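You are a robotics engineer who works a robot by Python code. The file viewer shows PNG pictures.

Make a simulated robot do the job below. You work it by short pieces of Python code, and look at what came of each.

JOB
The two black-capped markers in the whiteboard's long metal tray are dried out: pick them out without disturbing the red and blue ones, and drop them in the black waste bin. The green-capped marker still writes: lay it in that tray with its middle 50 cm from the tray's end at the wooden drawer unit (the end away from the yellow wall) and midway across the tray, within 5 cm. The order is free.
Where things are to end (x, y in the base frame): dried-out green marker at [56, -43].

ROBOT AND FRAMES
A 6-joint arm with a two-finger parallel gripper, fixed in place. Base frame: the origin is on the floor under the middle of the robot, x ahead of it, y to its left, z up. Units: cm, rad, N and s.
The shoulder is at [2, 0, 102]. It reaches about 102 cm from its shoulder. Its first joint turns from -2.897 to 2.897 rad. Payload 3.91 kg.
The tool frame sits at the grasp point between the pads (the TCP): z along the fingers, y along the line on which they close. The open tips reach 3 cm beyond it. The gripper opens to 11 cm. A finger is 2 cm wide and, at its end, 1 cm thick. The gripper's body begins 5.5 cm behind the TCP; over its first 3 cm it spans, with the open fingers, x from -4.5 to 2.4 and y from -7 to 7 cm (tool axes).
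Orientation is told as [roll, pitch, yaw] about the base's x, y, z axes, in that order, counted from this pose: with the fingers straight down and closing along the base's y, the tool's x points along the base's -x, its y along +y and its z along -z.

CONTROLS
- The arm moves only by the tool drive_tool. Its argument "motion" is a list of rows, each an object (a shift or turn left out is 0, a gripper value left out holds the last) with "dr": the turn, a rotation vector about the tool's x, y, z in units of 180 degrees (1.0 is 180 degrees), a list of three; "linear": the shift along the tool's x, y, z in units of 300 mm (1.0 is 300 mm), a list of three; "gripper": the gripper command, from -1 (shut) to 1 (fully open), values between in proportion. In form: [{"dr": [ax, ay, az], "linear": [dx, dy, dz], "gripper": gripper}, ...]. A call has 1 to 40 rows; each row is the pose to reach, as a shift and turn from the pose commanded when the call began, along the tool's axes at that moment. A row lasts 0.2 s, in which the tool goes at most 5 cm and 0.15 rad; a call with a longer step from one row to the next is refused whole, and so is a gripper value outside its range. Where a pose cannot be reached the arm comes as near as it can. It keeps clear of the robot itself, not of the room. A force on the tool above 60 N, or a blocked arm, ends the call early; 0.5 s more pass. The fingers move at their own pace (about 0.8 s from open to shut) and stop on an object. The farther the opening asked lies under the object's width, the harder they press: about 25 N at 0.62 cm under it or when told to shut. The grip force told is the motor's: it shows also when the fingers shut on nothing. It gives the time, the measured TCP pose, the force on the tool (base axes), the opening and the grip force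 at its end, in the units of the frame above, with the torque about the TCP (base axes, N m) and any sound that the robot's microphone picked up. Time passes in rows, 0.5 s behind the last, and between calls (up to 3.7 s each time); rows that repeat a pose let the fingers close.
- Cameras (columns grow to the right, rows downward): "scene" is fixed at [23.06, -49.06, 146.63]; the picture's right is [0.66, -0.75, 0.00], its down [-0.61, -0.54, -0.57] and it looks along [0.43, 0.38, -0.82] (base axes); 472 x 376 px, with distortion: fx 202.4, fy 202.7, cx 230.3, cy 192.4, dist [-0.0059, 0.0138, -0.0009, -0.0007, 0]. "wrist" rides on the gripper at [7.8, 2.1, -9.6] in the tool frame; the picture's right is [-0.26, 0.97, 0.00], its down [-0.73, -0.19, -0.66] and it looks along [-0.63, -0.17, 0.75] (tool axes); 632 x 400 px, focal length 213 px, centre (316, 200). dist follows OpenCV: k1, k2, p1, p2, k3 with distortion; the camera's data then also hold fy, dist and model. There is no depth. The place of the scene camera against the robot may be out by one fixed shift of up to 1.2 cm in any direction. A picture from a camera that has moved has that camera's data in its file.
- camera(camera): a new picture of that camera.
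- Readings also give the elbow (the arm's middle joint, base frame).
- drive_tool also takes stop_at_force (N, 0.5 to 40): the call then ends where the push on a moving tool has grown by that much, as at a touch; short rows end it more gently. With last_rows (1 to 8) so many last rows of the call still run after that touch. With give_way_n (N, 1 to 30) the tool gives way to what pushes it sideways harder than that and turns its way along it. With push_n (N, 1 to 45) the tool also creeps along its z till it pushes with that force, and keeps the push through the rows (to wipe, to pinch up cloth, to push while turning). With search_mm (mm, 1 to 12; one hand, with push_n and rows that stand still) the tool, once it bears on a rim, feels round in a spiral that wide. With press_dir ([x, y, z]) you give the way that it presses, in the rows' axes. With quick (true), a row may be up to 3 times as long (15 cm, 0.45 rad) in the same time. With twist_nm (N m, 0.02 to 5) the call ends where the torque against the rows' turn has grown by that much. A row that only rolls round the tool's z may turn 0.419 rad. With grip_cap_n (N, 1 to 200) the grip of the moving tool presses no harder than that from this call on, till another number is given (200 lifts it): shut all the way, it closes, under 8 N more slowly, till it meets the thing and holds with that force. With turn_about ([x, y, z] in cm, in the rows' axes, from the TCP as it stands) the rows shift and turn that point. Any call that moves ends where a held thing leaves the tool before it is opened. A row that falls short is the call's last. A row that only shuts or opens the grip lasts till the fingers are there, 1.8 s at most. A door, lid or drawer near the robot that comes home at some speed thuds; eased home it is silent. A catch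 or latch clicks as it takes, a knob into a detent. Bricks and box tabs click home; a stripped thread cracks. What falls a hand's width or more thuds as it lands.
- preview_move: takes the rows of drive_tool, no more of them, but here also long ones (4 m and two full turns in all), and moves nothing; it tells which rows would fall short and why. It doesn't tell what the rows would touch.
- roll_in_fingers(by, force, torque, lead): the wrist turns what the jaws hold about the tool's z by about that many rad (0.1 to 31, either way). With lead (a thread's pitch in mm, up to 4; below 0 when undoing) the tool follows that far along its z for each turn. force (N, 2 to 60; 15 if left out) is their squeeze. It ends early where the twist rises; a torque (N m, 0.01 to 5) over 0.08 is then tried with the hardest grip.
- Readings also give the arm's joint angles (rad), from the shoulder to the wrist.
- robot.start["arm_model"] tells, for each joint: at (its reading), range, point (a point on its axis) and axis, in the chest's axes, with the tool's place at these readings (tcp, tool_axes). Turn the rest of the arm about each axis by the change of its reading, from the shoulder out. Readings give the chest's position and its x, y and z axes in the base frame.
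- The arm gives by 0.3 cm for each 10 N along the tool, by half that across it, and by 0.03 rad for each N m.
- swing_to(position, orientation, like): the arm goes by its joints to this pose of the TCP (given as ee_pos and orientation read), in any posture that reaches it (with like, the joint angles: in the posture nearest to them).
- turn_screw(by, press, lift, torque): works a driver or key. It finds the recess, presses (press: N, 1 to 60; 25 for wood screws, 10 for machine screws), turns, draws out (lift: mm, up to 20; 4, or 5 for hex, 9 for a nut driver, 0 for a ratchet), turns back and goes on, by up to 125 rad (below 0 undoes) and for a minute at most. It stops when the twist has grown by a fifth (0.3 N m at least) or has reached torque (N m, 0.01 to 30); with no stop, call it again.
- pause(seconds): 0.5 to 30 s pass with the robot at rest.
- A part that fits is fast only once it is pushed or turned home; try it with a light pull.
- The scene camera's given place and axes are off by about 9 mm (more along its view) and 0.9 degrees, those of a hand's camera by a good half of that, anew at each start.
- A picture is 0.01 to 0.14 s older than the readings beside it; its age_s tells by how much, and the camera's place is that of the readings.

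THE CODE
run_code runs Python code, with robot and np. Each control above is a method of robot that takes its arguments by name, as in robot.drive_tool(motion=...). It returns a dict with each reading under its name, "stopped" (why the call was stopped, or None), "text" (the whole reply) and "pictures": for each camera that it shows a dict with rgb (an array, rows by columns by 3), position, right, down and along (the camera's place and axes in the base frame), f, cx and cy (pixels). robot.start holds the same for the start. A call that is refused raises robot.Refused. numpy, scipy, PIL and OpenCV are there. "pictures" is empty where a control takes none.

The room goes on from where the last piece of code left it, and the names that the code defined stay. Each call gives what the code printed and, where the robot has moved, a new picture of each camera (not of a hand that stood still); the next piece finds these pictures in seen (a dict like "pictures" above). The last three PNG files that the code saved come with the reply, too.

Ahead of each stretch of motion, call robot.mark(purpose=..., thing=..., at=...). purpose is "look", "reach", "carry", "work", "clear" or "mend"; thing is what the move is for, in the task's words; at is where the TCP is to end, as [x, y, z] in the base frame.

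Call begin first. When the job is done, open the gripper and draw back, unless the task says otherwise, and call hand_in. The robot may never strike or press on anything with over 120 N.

Request:
begin()

```text
The code runs in /workdir/runs/start0.
time: 0.0
ee_pos: [52.43, -9.05, 97.74]
orientation: [0.0, -0.002, -0.003]
ft_force: [-0.5, 0.3, -0.6]
moment: [-0.03, 0.01, -0.01]
width: 10.97
grasp_force: 0.1
joint angles: [0.178, 0.504, 0.0, 1.571, 0.0, 1.065, -0.176]
elbow: [19.33, -2.89, 139.88]
chest position: [-0.05, -0.05, 102.0]
chest axes: [[1.0, 0.0, 0.0], [0.0, 1.0, 0.0], [0.0, 0.0, 1.0]]
at 0 s; pictures: scene, wrist
```

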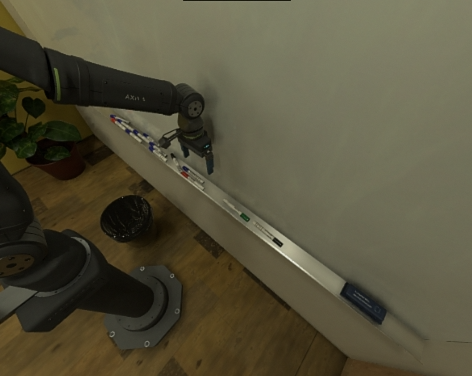

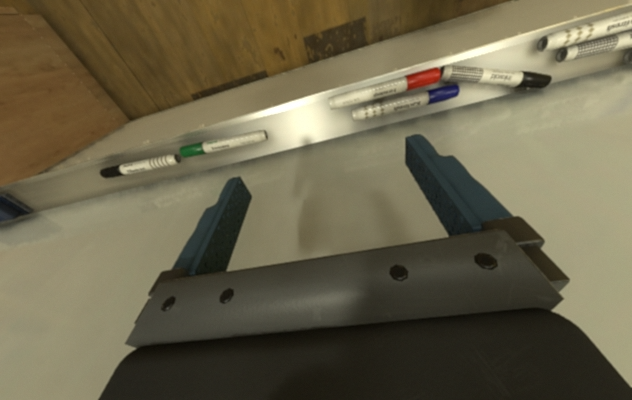

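```python
import numpy as np, cv2
from PIL import Image
s=robot.start
print({k:v for k,v in s.items() if k not in('pictures','text')})
for n,p in s['pictures'].items():
    print(n,{k:v for k,v in p.items() if k!='rgb'})
    im=Image.fromarray(p['rgb']); im.resize((im.width*3,im.height*3),Image.LANCZOS).save(n+'0.png')
```

```text
{'stopped': None, 'time': 0.0, 'ee_pos': [52.43, -9.05, 97.74], 'orientation': [0.0, -0.002, -0.003], 'ft_force': [-0.5, 0.3, -0.6], 'moment': [-0.03, 0.01, -0.01], 'width': 10.97, 'grasp_force': 0.1, 'joint angles': [0.178, 0.504, 0.0, 1.571, 0.0, 1.065, -0.176], 'elbow': [19.33, -2.89, 139.88], 'chest position': [-0.05, -0.05, 102.0], 'chest axes': [[1.0, 0.0, 0.0], [0.0, 1.0, 0.0], [0.0, 0.0, 1.0]], 'arm_model': {'at': [0.17837, 0.5037, 0.0, 1.57027, -0.00017, 1.06535, -0.17698], 'range': [[-2.86234, 2.86234], [-1.46608, 2.05949], [0.0, 0.0], [0.03491, 2.6529], [-2.86234, 2.86234], [-2.00713, 2.00713], [-3.00197, 3.00197]], 'point': [[2.0, 0.0, -17.0], [2.0, 0.0, 0.0], [7.99, -1.08, 11.04], [19.37, -3.13, 38.23], [28.98, -4.86, 29.43], [52.43, -9.09, 16.31], [52.44, -9.09, 9.31]], 'axis': [[0.0, 0.0, -1.0], [0.1774, 0.9841, 0.0], [0.0, 0.0, 0.0], [0.1774, 0.9841, 0.0], [0.8621, -0.1554, -0.4822], [0.1773, 0.9842, -0.0002], [0.0022, -0.0006, -1.0]], 'slides': [False, False, False, False, False, False, False], 'tcp': [52.47, -9.1, -4.19], 'tool_axes': [[-1.0, 0.0012, -0.0022], [0.0012, 1.0, -0.0006], [0.0022, -0.0006, -1.0]]}}
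scene {'position': array([ 23.06, -49.06, 146.63]), 'right': array([ 0.6634, -0.7483,  0.    ]), 'down': array([-0.6139, -0.5443, -0.5718]), 'along': array([ 0.4278,  0.3793, -0.8204]), 'f': 202.4, 'cx': 230.3, 'cy': 192.4, 'fy': 202.7, 'dist': array([-0.0059,  0.0138, -0.0009, -0.0007,  0.    ]), 'model': 'radial', 'age_s': 0.02}
wrist {'position': array([ 44.76,  -7.04, 107.45]), 'right': array([0.2588, 0.9659, 0.0016]), 'down': array([ 0.7274, -0.196 ,  0.6576]), 'along': array([ 0.6355, -0.1691, -0.7535]), 'f': 212.7, 'cx': 316.0, 'cy': 200.0, 'age_s': 0.029}
at 0 s; pictures: scene0.png, wrist0.png
```

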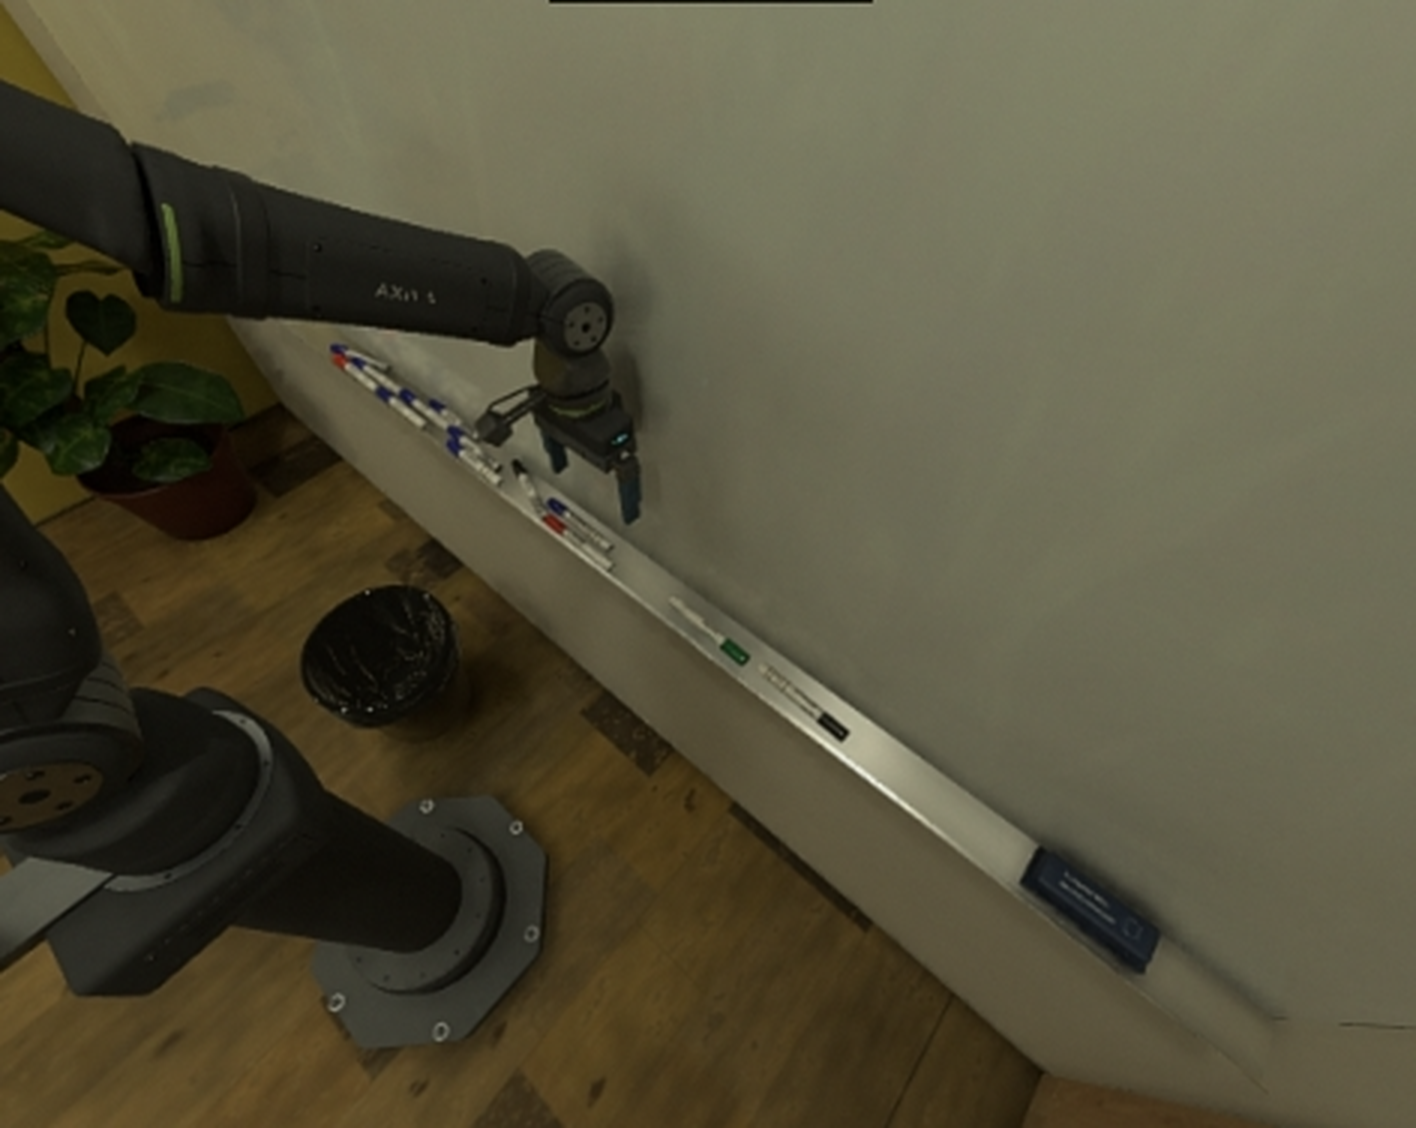

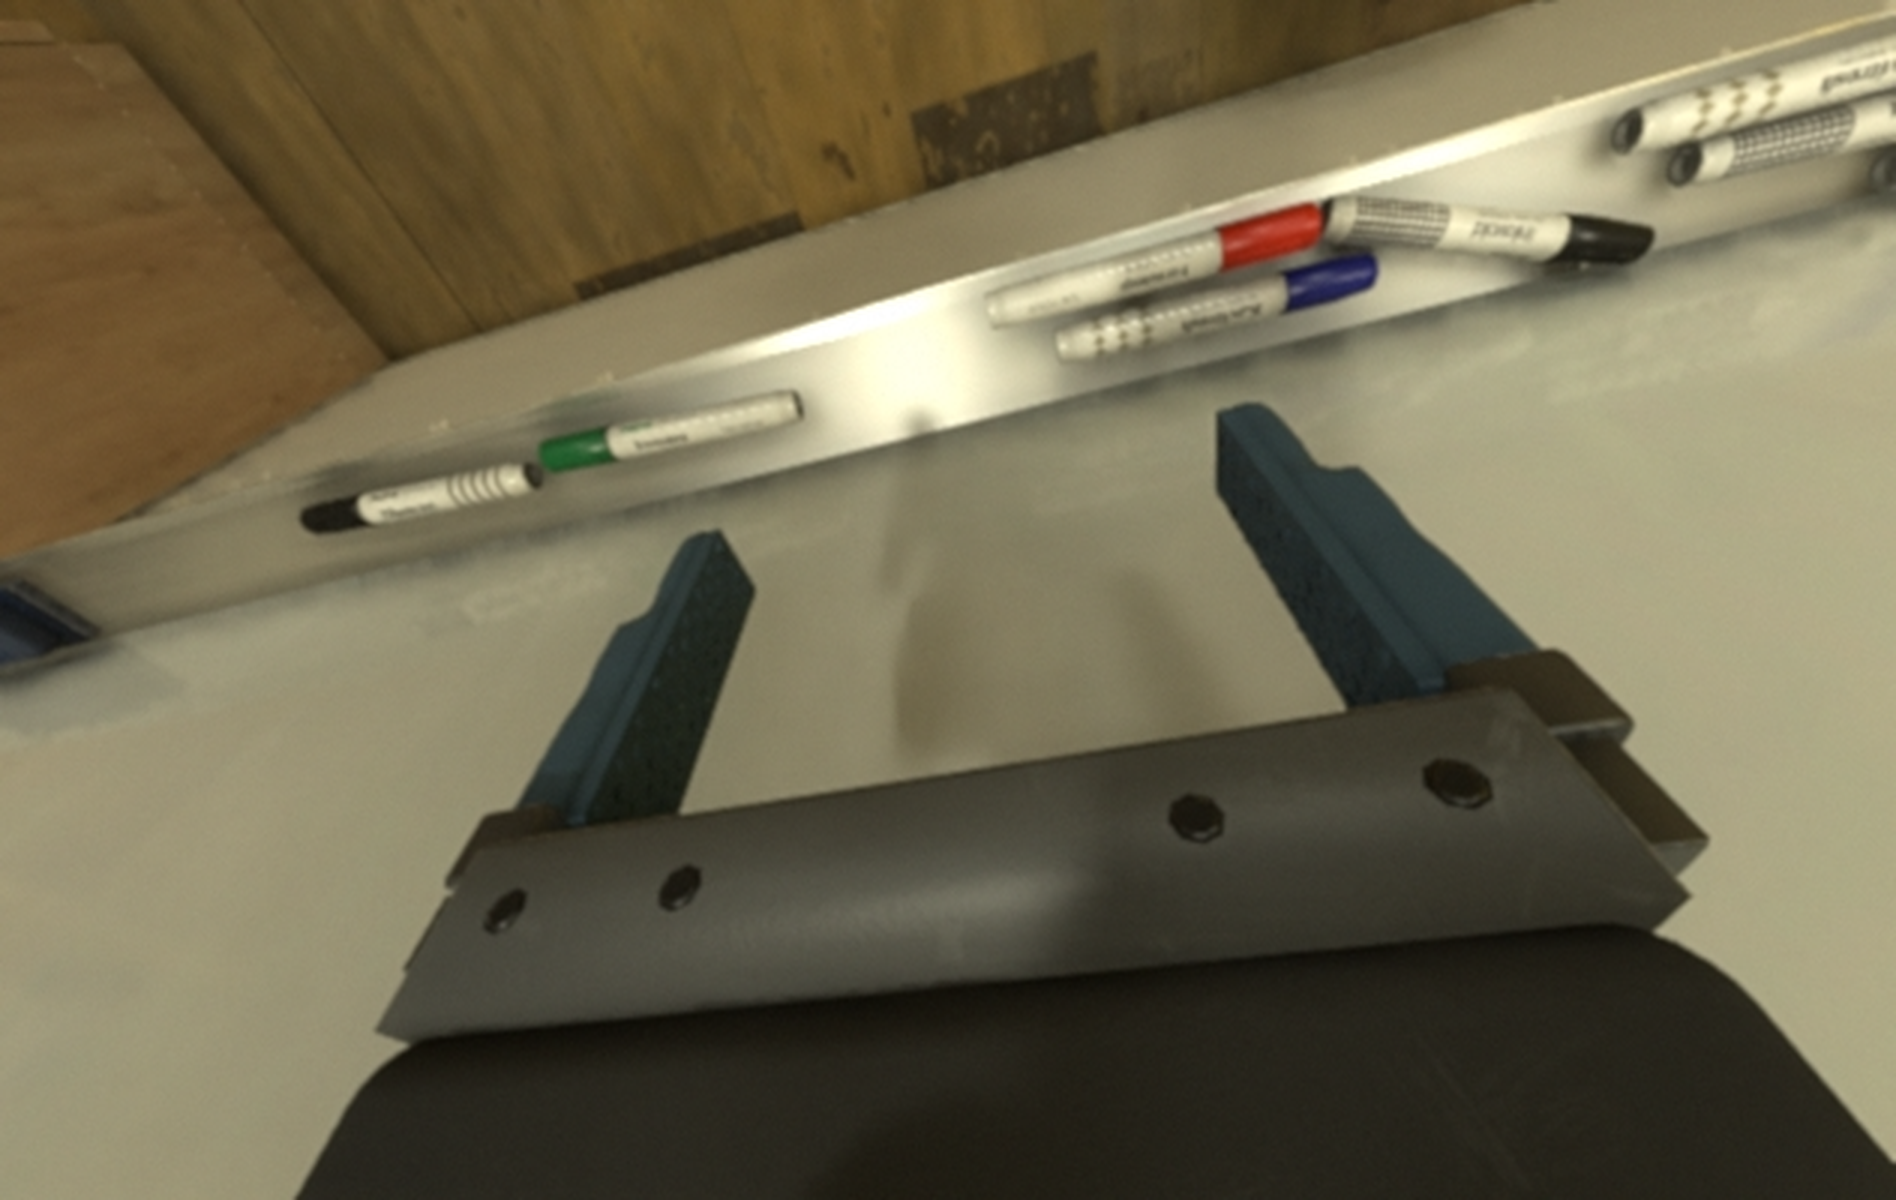

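```python
def ray(p,u,v):
    if 'dist' in p:
        K=np.array([[p['f'],0,p['cx']],[0,p['fy'],p['cy']],[0,0,1]])
        x,y=cv2.undistortPoints(np.array([[[u,v]]],float),K,np.array(p['dist']))[0,0]
    else:
        x=(u-p['cx'])/p['f']; y=(v-p['cy'])/p['f']
    d=np.array(p['along'])+x*np.array(p['right'])+y*np.array(p['down'])
    return np.array(p['position'],float), d/np.linalg.norm(d)
def tri(*rs):
    A=np.zeros((3,3));b=np.zeros(3)
    for o,d in rs:
        M=np.eye(3)-np.outer(d,d);A+=M;b+=M@o
    X=np.linalg.solve(A,b)
    return X,[round(float(np.linalg.norm(np.cross(X-o,d))),2) for o,d in rs]
def onz(r,z):
    o,d=r; return o+d*(z-o[2])/d[2]
def onx(r,x):
    o,d=r; return o+d*(x-o[0])/d[0]
def proj(p,X):
    X=np.array(X,float)-p['position']
    z=X@p['along']; x=X@p['right']/z; y=X@p['down']/z
    if 'dist' in p:
        k1,k2,p1,p2,k3=p['dist']; r2=x*x+y*y
        f=1+k1*r2+k2*r2*r2
        x,y=x*f+2*p1*x*y+p2*(r2+2*x*x), y*f+p1*(r2+2*y*y)+2*p2*x*y
    return np.array([p['cx']+p['f']*x,p['cy']+p.get('fy',p['f'])*y])
S0=s['pictures']['scene'];W0=s['pictures']['wrist']
def c3(u,v): return ((u+.5)/3-.5,(v+.5)/3-.5)
pairs={'blkA cap':((846,735),(303,520)),'blkA end':((761,667),(540,474)),'green cap':((746,660),(541,457)),'green end':((670,600),(801,404)),
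'red end':((612,568),(990,310)),'red cap':((545,519),(1322,222)),'blue end':((611,548),(1059,347)),'blue cap':((550,503),(1377,269)),
'blkB cap':((515,463),(1652,240)),'blkB end':((541,513),(1326,220))}
for k,(a,b) in pairs.items():
    X,e=tri(ray(S0,*c3(*a)),ray(W0,*c3(*b))); print(k,X.round(1),e)
def crop(p,box,sc,name,gain=1):
    a=np.clip(p['rgb'].astype(float)*gain,0,255).astype(np.uint8)
    im=Image.fromarray(a).crop(box); im.resize((im.width*sc,im.height*sc),Image.BICUBIC).save(name)
crop(S0,(100,100,300,260),8,'a.png',1.4)
crop(S0,(300,250,472,376),8,'b.png',1.7)
crop(W0,(300,10,632,150),5,'c.png')
```

```text
blkA cap [ 54.2 -45.7  78.5] [0.27, 0.27]
blkA end [ 55.4 -32.5  77.1] [0.47, 0.47]
green cap [ 54.2 -30.8  78.3] [0.37, 0.37]
green end [ 55.1 -17.3  77.6] [0.6, 0.6]
red end [53.5 -7.5 77.3] [0.42, 0.42]
red cap [53.7  6.9 76.7] [0.67, 0.67]
blue end [55.9 -4.8 77.3] [0.43, 0.43]
blue cap [56.9 10.1 75.2] [0.56, 0.56]
blkB cap [63.8 31.4 64.6] [0.38, 0.38]
blkB end [52.6  5.6 79.9] [0.67, 0.67]
at 0 s; pictures: a.png, b.png, c.png
```

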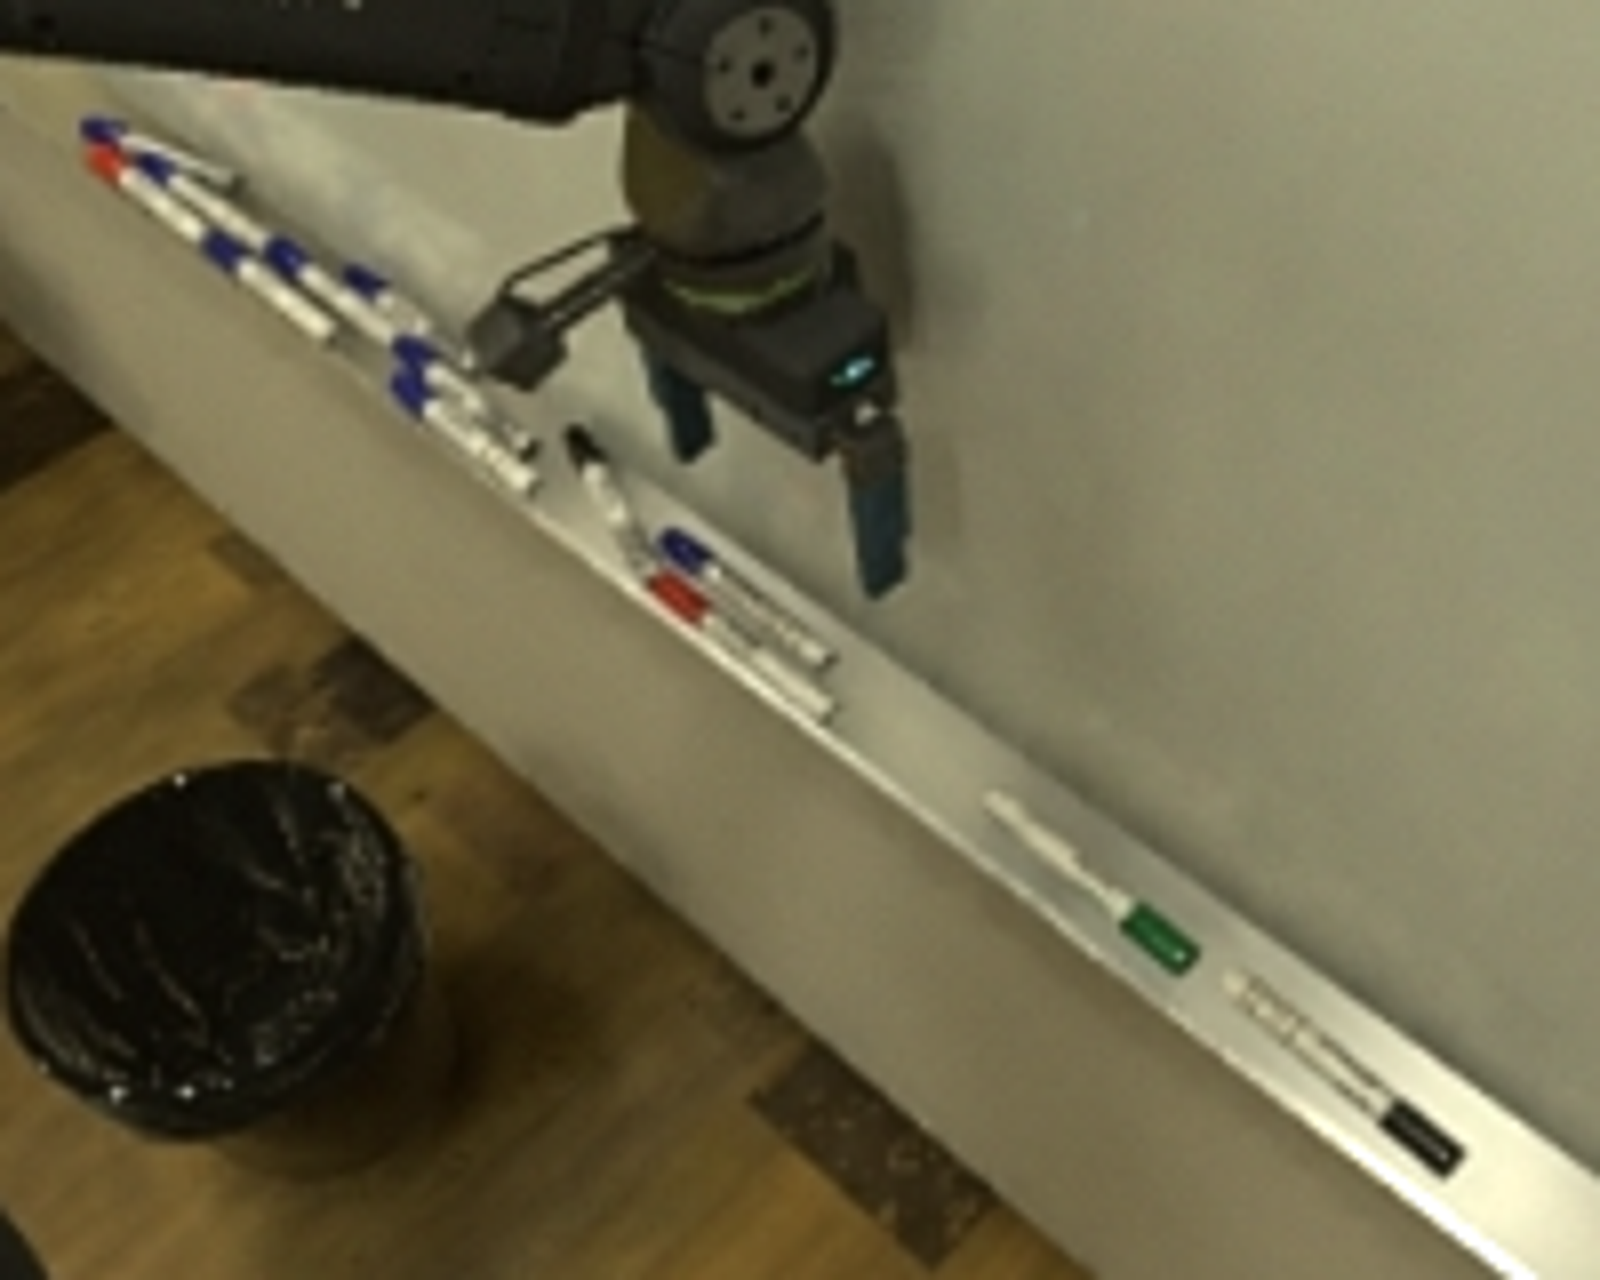

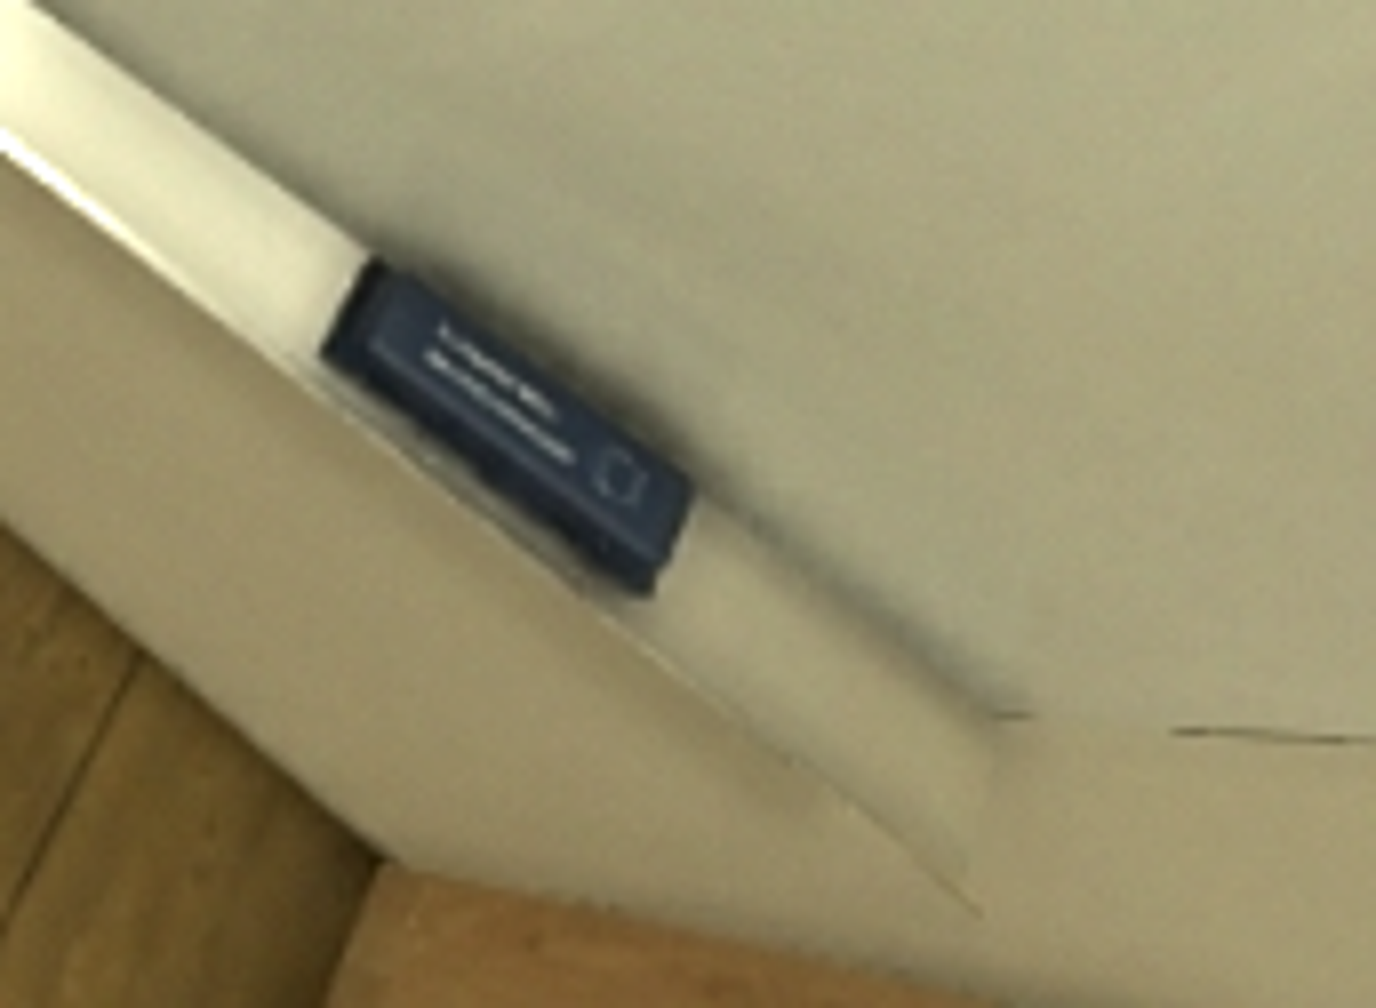

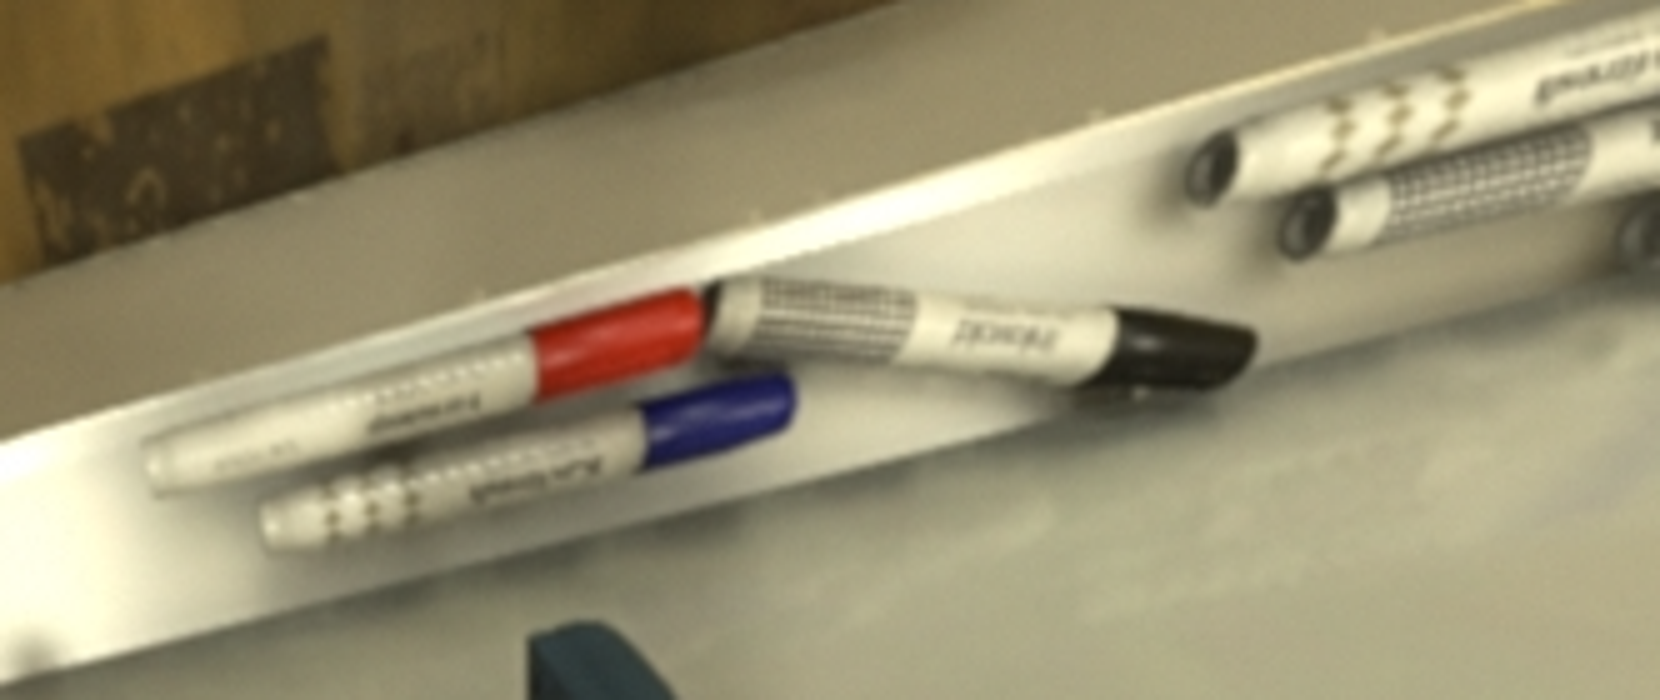

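```python
def c5(u,v): return (300+(u+.5)/5-.5,10+(v+.5)/5-.5)
def a8(u,v): return (100+(u+.5)/8-.5,100+(v+.5)/8-.5)
def b8(u,v): return (300+(u+.5)/8-.5,250+(v+.5)/8-.5)
for z in (76,77,78):
    print('z',z)
    print(' back edge W',[onz(ray(W0,*q),z).round(1)[:2] for q in (c3(100,634),c3(800,464),c5(0,686),c5(1000,430),c5(1400,330))])
    print(' back edge S',[onz(ray(S0,*q),z).round(1)[:2] for q in (a8(900,700),a8(1590,1170),b8(350,235),b8(990,745))])
    print(' front edge W',[onz(ray(W0,*q),z+1).round(1)[:2] for q in (c3(120,520),c3(720,349),c5(0,442),c5(1000,152),c5(1520,0))])
    print(' front edge S',[onz(ray(S0,*q),z+1).round(1)[:2] for q in (a8(540,530),a8(1480,1275),b8(0,150),b8(980,915))])
    for k,(a,b) in pairs.items():
        print('  ',k,onz(ray(W0,*c3(*b)),z+.9).round(1)[:2],onz(ray(S0,*c3(*a)),z+.9).round(1)[:2])
print('wall/floor W',[onz(ray(W0,*q),0).round(1) for q in (c3(390,362),c3(920,193),c3(1550,2))])
print('wall/floor S',[onz(ray(S0,*q),0).round(1) for q in (c3(280,402),c3(740,803),c3(1045,1070))])
rim=[a8(10,975),a8(60,865),a8(180,778),a8(280,762),a8(380,815),a8(425,930),a8(390,1030),a8(300,1110),a8(180,1138),a8(80,1100),a8(25,1040)]
for z in (25,30,35,40):
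    P=np.array([onz(ray(S0,*q),z)[:2] for q in rim])
    A=np.c_[2*P,np.ones(len(P))];c=np.linalg.lstsq(A,(P**2).sum(1),rcond=None)[0]
    print(z,c[:2].round(1),np.sqrt(c[2]+c[0]**2+c[1]**2).round(1))
print('bin base',[onz(ray(S0,*q),0).round(1) for q in (a8(455,1060),a8(420,1130),a8(340,1175),a8(270,1175))])
crop(S0,(85,180,175,260),14,'a.png',3)
crop(S0,(145,75,235,185),12,'b.png',2)
```

```text
z 76
 back edge W [array([ 59.1, -70.9]), array([ 59.5, -19.4]), array([ 59.6, -13.7]), array([59.4, 15.2]), array([59.5, 24.6])]
 back edge S [array([56.8, -8.6]), array([ 58.6, -50.3]), array([ 58.6, -67.1]), array([ 57.4, -90.2])]
 front edge W [array([ 52.3, -57.8]), array([ 52.4, -20.2]), array([ 52.4, -11.3]), array([52.4, 12.8]), array([52.4, 22.8])]
 front edge S [array([51.2, 14.9]), array([ 51. , -49.1]), array([ 51.6, -54.6]), array([ 51.8, -90.3])]
   blkA cap [ 55.  -47.9] [ 54.6 -45.6]
   blkA end [ 56.  -32.9] [ 55.  -32.5]
   green cap [ 55.1 -32.2] [ 54.5 -30.5]
   green end [ 56.  -17.7] [ 54.7 -17. ]
   red end [54.1 -7.6] [53.2 -7.2]
   red cap [54.2  6.6] [52.9  6.9]
   blue end [56.5 -4.8] [55.6 -4.5]
   blue cap [56.8  9.2] [55.5  8.7]
   blkB cap [58.6 20.3] [57.4 19.5]
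   blkB end [54.2  6.8] [53.3  8.2]
z 77
 back edge W [array([ 58.6, -68.8]), array([ 59., -19.]), array([ 59.1, -13.5]), array([59. , 14.5]), array([59. , 23.6])]
 back edge S [array([56.3, -9.2]), array([ 58.1, -50.2]), array([ 58.1, -66.8]), array([ 56.9, -89.6])]
 front edge W [array([ 52. , -56.1]), array([ 52.2, -19.8]), array([ 52.1, -11.2]), array([52.1, 12.1]), array([52.1, 21.8])]
 front edge S [array([50.8, 13.9]), array([ 50.6, -49.1]), array([ 51.2, -54.5]), array([ 51.4, -89.7])]
   blkA cap [ 54.7 -46.6] [ 54.1 -45.6]
   blkA end [ 55.6 -32. ] [ 54.5 -32.7]
   green cap [ 54.8 -31.3] [ 54.  -30.7]
   green end [ 55.6 -17.3] [ 54.3 -17.4]
   red end [53.7 -7.5] [52.8 -7.8]
   red cap [53.9  6.2] [52.5  6. ]
   blue end [56.1 -4.8] [55.2 -5.2]
   blue cap [56.4  8.6] [55.   7.9]
   blkB cap [58.1 19.4] [56.9 18.5]
   blkB end [53.9  6.3] [52.8  7.4]
z 78
 back edge W [array([ 58.2, -66.8]), array([ 58.5, -18.6]), array([ 58.7, -13.3]), array([58.5, 13.8]), array([58.5, 22.6])]
 back edge S [array([55.8, -9.8]), array([ 57.6, -50.2]), array([ 57.6, -66.6]), array([ 56.4, -89. ])]
 front edge W [array([ 51.8, -54.5]), array([ 51.9, -19.3]), array([ 51.9, -11. ]), array([51.9, 11.5]), array([51.9, 20.8])]
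 front edge S [array([50.4, 13. ]), array([ 50.2, -49.1]), array([ 50.8, -54.4]), array([ 51. , -89.1])]
   blkA cap [ 54.3 -45.2] [ 53.7 -45.7]
   blkA end [ 55.2 -31.2] [ 54.1 -33. ]
   green cap [ 54.4 -30.5] [ 53.6 -31. ]
   green end [ 55.2 -17. ] [ 53.8 -17.9]
   red end [53.4 -7.5] [52.4 -8.4]
   red cap [53.6  5.7] [52.   5.2]
   blue end [55.7 -4.9] [54.7 -5.8]
   blue cap [56.   8.1] [54.6  7.1]
   blkB cap [57.7 18.5] [56.4 17.5]
   blkB end [53.6  5.9] [52.4  6.6]
wall/floor W [array([  59.4, -108.1,    0. ]), array([ 59.3, -15.1,   0. ]), array([60.2, 65.5,  0. ])]
wall/floor S [array([ 58. , 184.2,   0. ]), array([ 59. , -32.3,   0. ]), array([  59.4, -105.4,    0. ])]
25 [25.6 45.7] 17.4
30 [25.5 41.8] 16.7
35 [25.4 37.9] 15.9
40 [25.3 34. ] 15.2
bin base [array([33.3, 36.8,  0. ]), array([26.8, 33.4,  0. ]), array([19.2, 35.4,  0. ]), array([14.9, 40.2,  0. ])]
at 0 s; pictures: a.png, b.png
```

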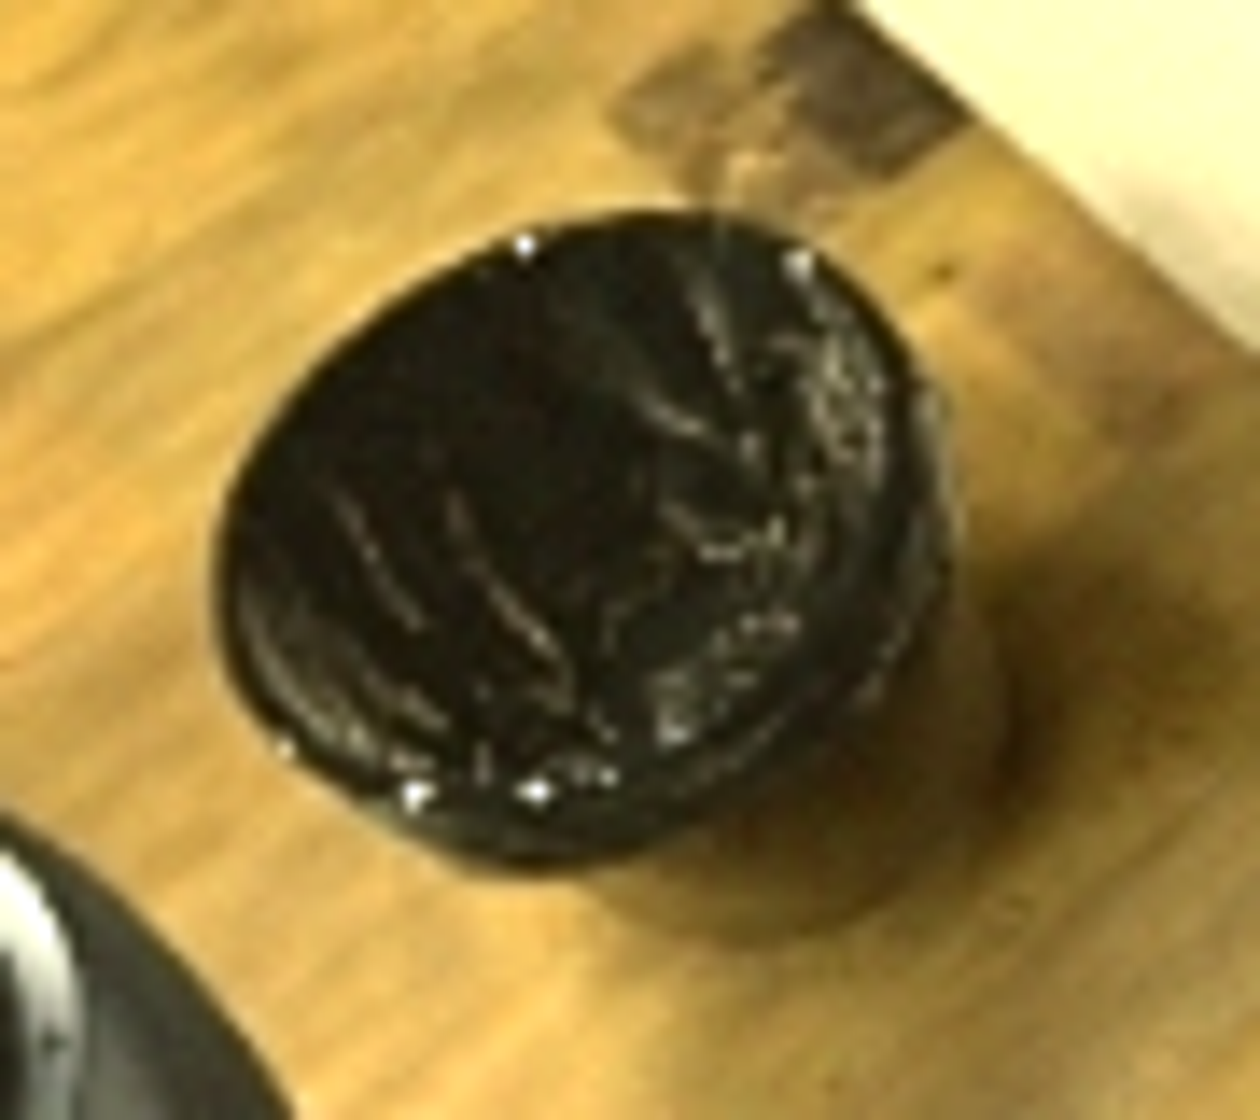

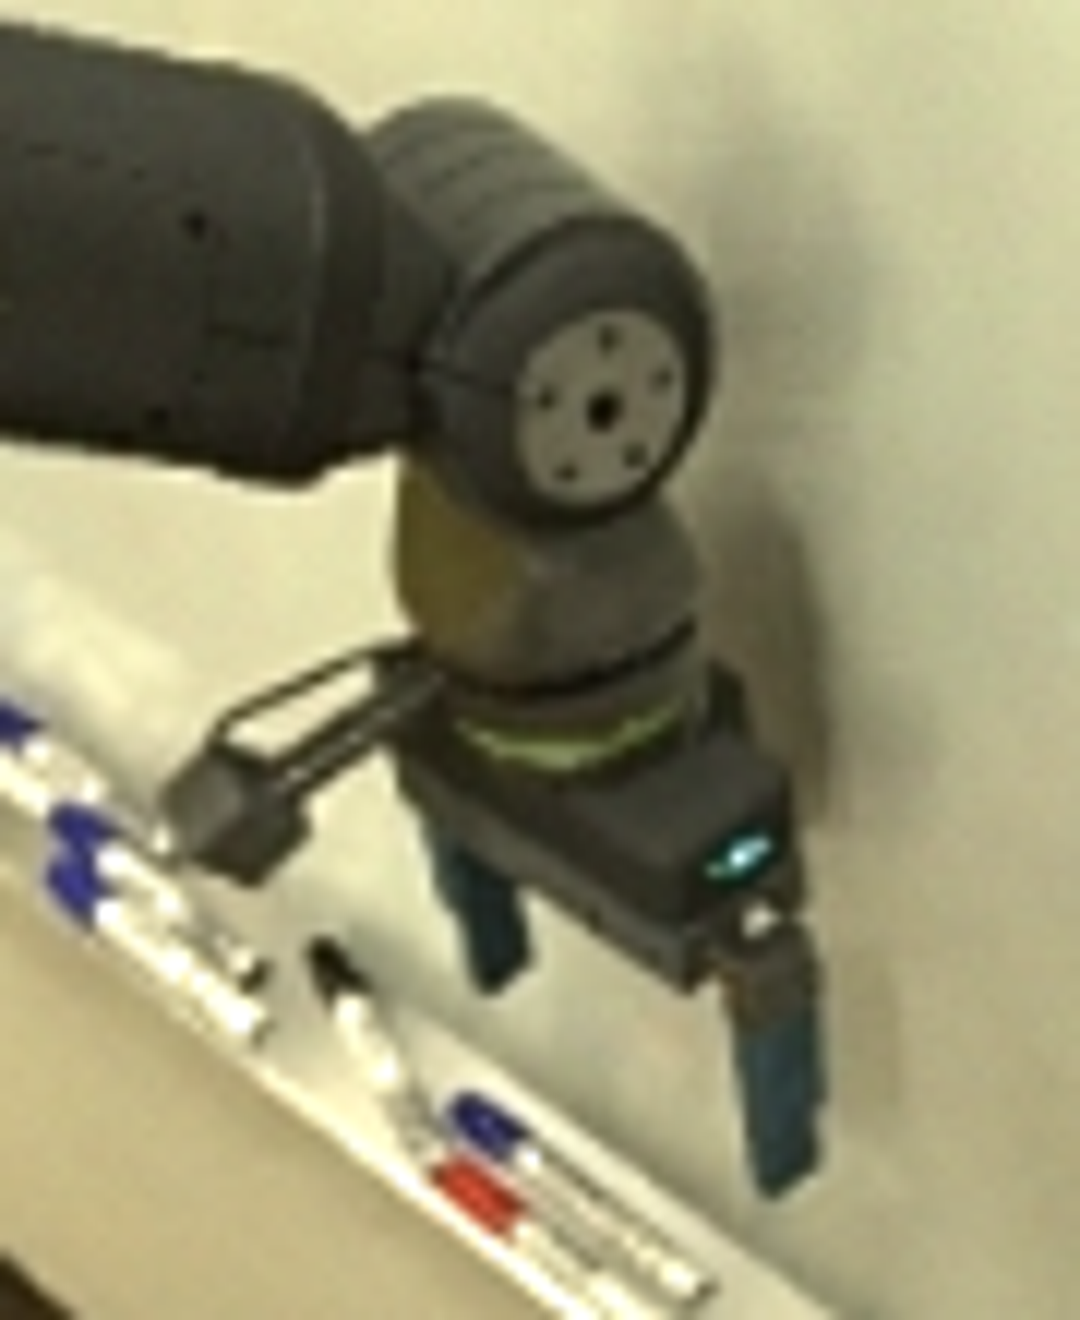

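```python
from scipy.spatial.transform import Rotation as Rot
R0=np.diag([-1.,1,-1])
def Rof(o): return Rot.from_euler('xyz',o).as_matrix()@R0
def oof(R): return Rot.from_matrix(R@R0.T).as_euler('xyz')
Rs=Rof(s['orientation']);ps=np.array(s['ee_pos'])
WT={'position':Rs.T@(W0['position']-ps),'right':Rs.T@W0['right'],'down':Rs.T@W0['down'],'along':Rs.T@W0['along'],'f':W0['f'],'cx':316.,'cy':200.}
print(WT)
for nm,q in dict(railFL=(488,848),railFR=(1510,690),railBL=(378,1030),railBR=(1690,897),bodyL1=(410,1042),bodyL2=(345,1115),bodyL3=(297,1198),bodyR1=(1620,925),bodyR2=(1750,1000),bodyR3=(1895,1170)).items():
    print(nm,[onx(ray(WT,*c3(*q)),x).round(2) for x in (2.4,2.0,1.6)])
for nm,q in dict(tipL_in=(718,531),tipL_out=(690,540),L_mid=(650,612),L_step=(618,628),L_base=(520,805),Lin_base=(580,822),tipR_in=(1220,410),tipR_out=(1265,404),R_mid=(1315,463),R_step=(1360,467),R_base=(1538,650),Rin_base=(1425,695),carR1=(1560,650),carR2=(1632,722),carR3=(1708,840)).items():
    print(nm,[onx(ray(WT,*c3(*q)),x).round(2) for x in (1.0,)])
for nm,q in dict(tipL_far=(756,590),tipR_far=(1217,485)).items():
    print(nm,[onx(ray(WT,*c3(*q)),x).round(2) for x in (-1.0,)])
crop(W0,(140,160,280,310),9,'a.png',1.8)
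crop(W0,(390,120,580,310),7,'b.png',1.8)
crop(W0,(60,90,330,210),6,'c.png',1.1)
```

```text
{'position': array([ 7.65656014,  1.98698099, -9.72533256]), 'right': array([-0.25590383,  0.96667205, -0.00108819]), 'down': array([-0.72929847, -0.19381692, -0.65614272]), 'along': array([-0.63449617, -0.16719274,  0.7547705 ]), 'f': 212.7, 'cx': 316.0, 'cy': 200.0}
railFL [array([ 2.4 , -4.77, -6.12]), array([ 2.  , -5.28, -5.85]), array([ 1.6 , -5.8 , -5.57])]
railFR [array([ 2.4 ,  5.57, -6.1 ]), array([ 2.  ,  5.85, -5.83]), array([ 1.6 ,  6.12, -5.55])]
railBL [array([ 2.4 , -4.83, -7.88]), array([ 2.  , -5.35, -7.74]), array([ 1.6 , -5.87, -7.6 ])]
railBR [array([ 2.4 ,  5.57, -7.87]), array([ 2.  ,  5.84, -7.72]), array([ 1.6 ,  6.11, -7.58])]
bodyL1 [array([ 2.4 , -4.38, -8.  ]), array([ 2.  , -4.87, -7.87]), array([ 1.6 , -5.35, -7.74])]
bodyL2 [array([ 2.4 , -4.66, -8.51]), array([ 2.  , -5.16, -8.41]), array([ 1.6 , -5.67, -8.32])]
bodyL3 [array([ 2.4 , -4.67, -9.02]), array([ 2.  , -5.18, -8.96]), array([ 1.6 , -5.68, -8.91])]
bodyR1 [array([ 2.4 ,  5.09, -7.99]), array([ 2.  ,  5.32, -7.86]), array([ 1.6 ,  5.56, -7.73])]
bodyR2 [array([ 2.4 ,  5.43, -8.45]), array([ 2.  ,  5.69, -8.35]), array([ 1.6 ,  5.96, -8.25])]
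bodyR3 [array([ 2.4 ,  5.44, -9.19]), array([ 2.  ,  5.7 , -9.15]), array([ 1.6 ,  5.97, -9.11])]
tipL_in [array([ 1.  , -5.16,  2.2 ])]
tipL_out [array([ 1.  , -5.83,  2.09])]
L_mid [array([ 1.  , -5.89, -0.33])]
L_step [array([ 1.  , -6.47, -0.63])]
L_base [array([ 1.  , -6.43, -4.5 ])]
Lin_base [array([ 1.  , -5.16, -4.97])]
tipR_in [array([1.  , 5.81, 2.33])]
tipR_out [array([1.  , 6.6 , 2.16])]
R_mid [array([ 1.  ,  6.57, -0.16])]
R_step [array([ 1.  ,  7.1 , -0.54])]
R_base [array([ 1.  ,  7.09, -4.67])]
Rin_base [array([ 1.  ,  5.74, -5.03])]
carR1 [array([ 1.  ,  7.28, -4.72])]
carR2 [array([ 1.  ,  7.27, -5.72])]
carR3 [array([ 1.  ,  6.98, -6.94])]
tipL_far [array([-1.  , -5.27,  2.46])]
tipR_far [array([-1.  ,  5.88,  2.68])]
at 0 s; pictures: a.png, b.png, c.png
```

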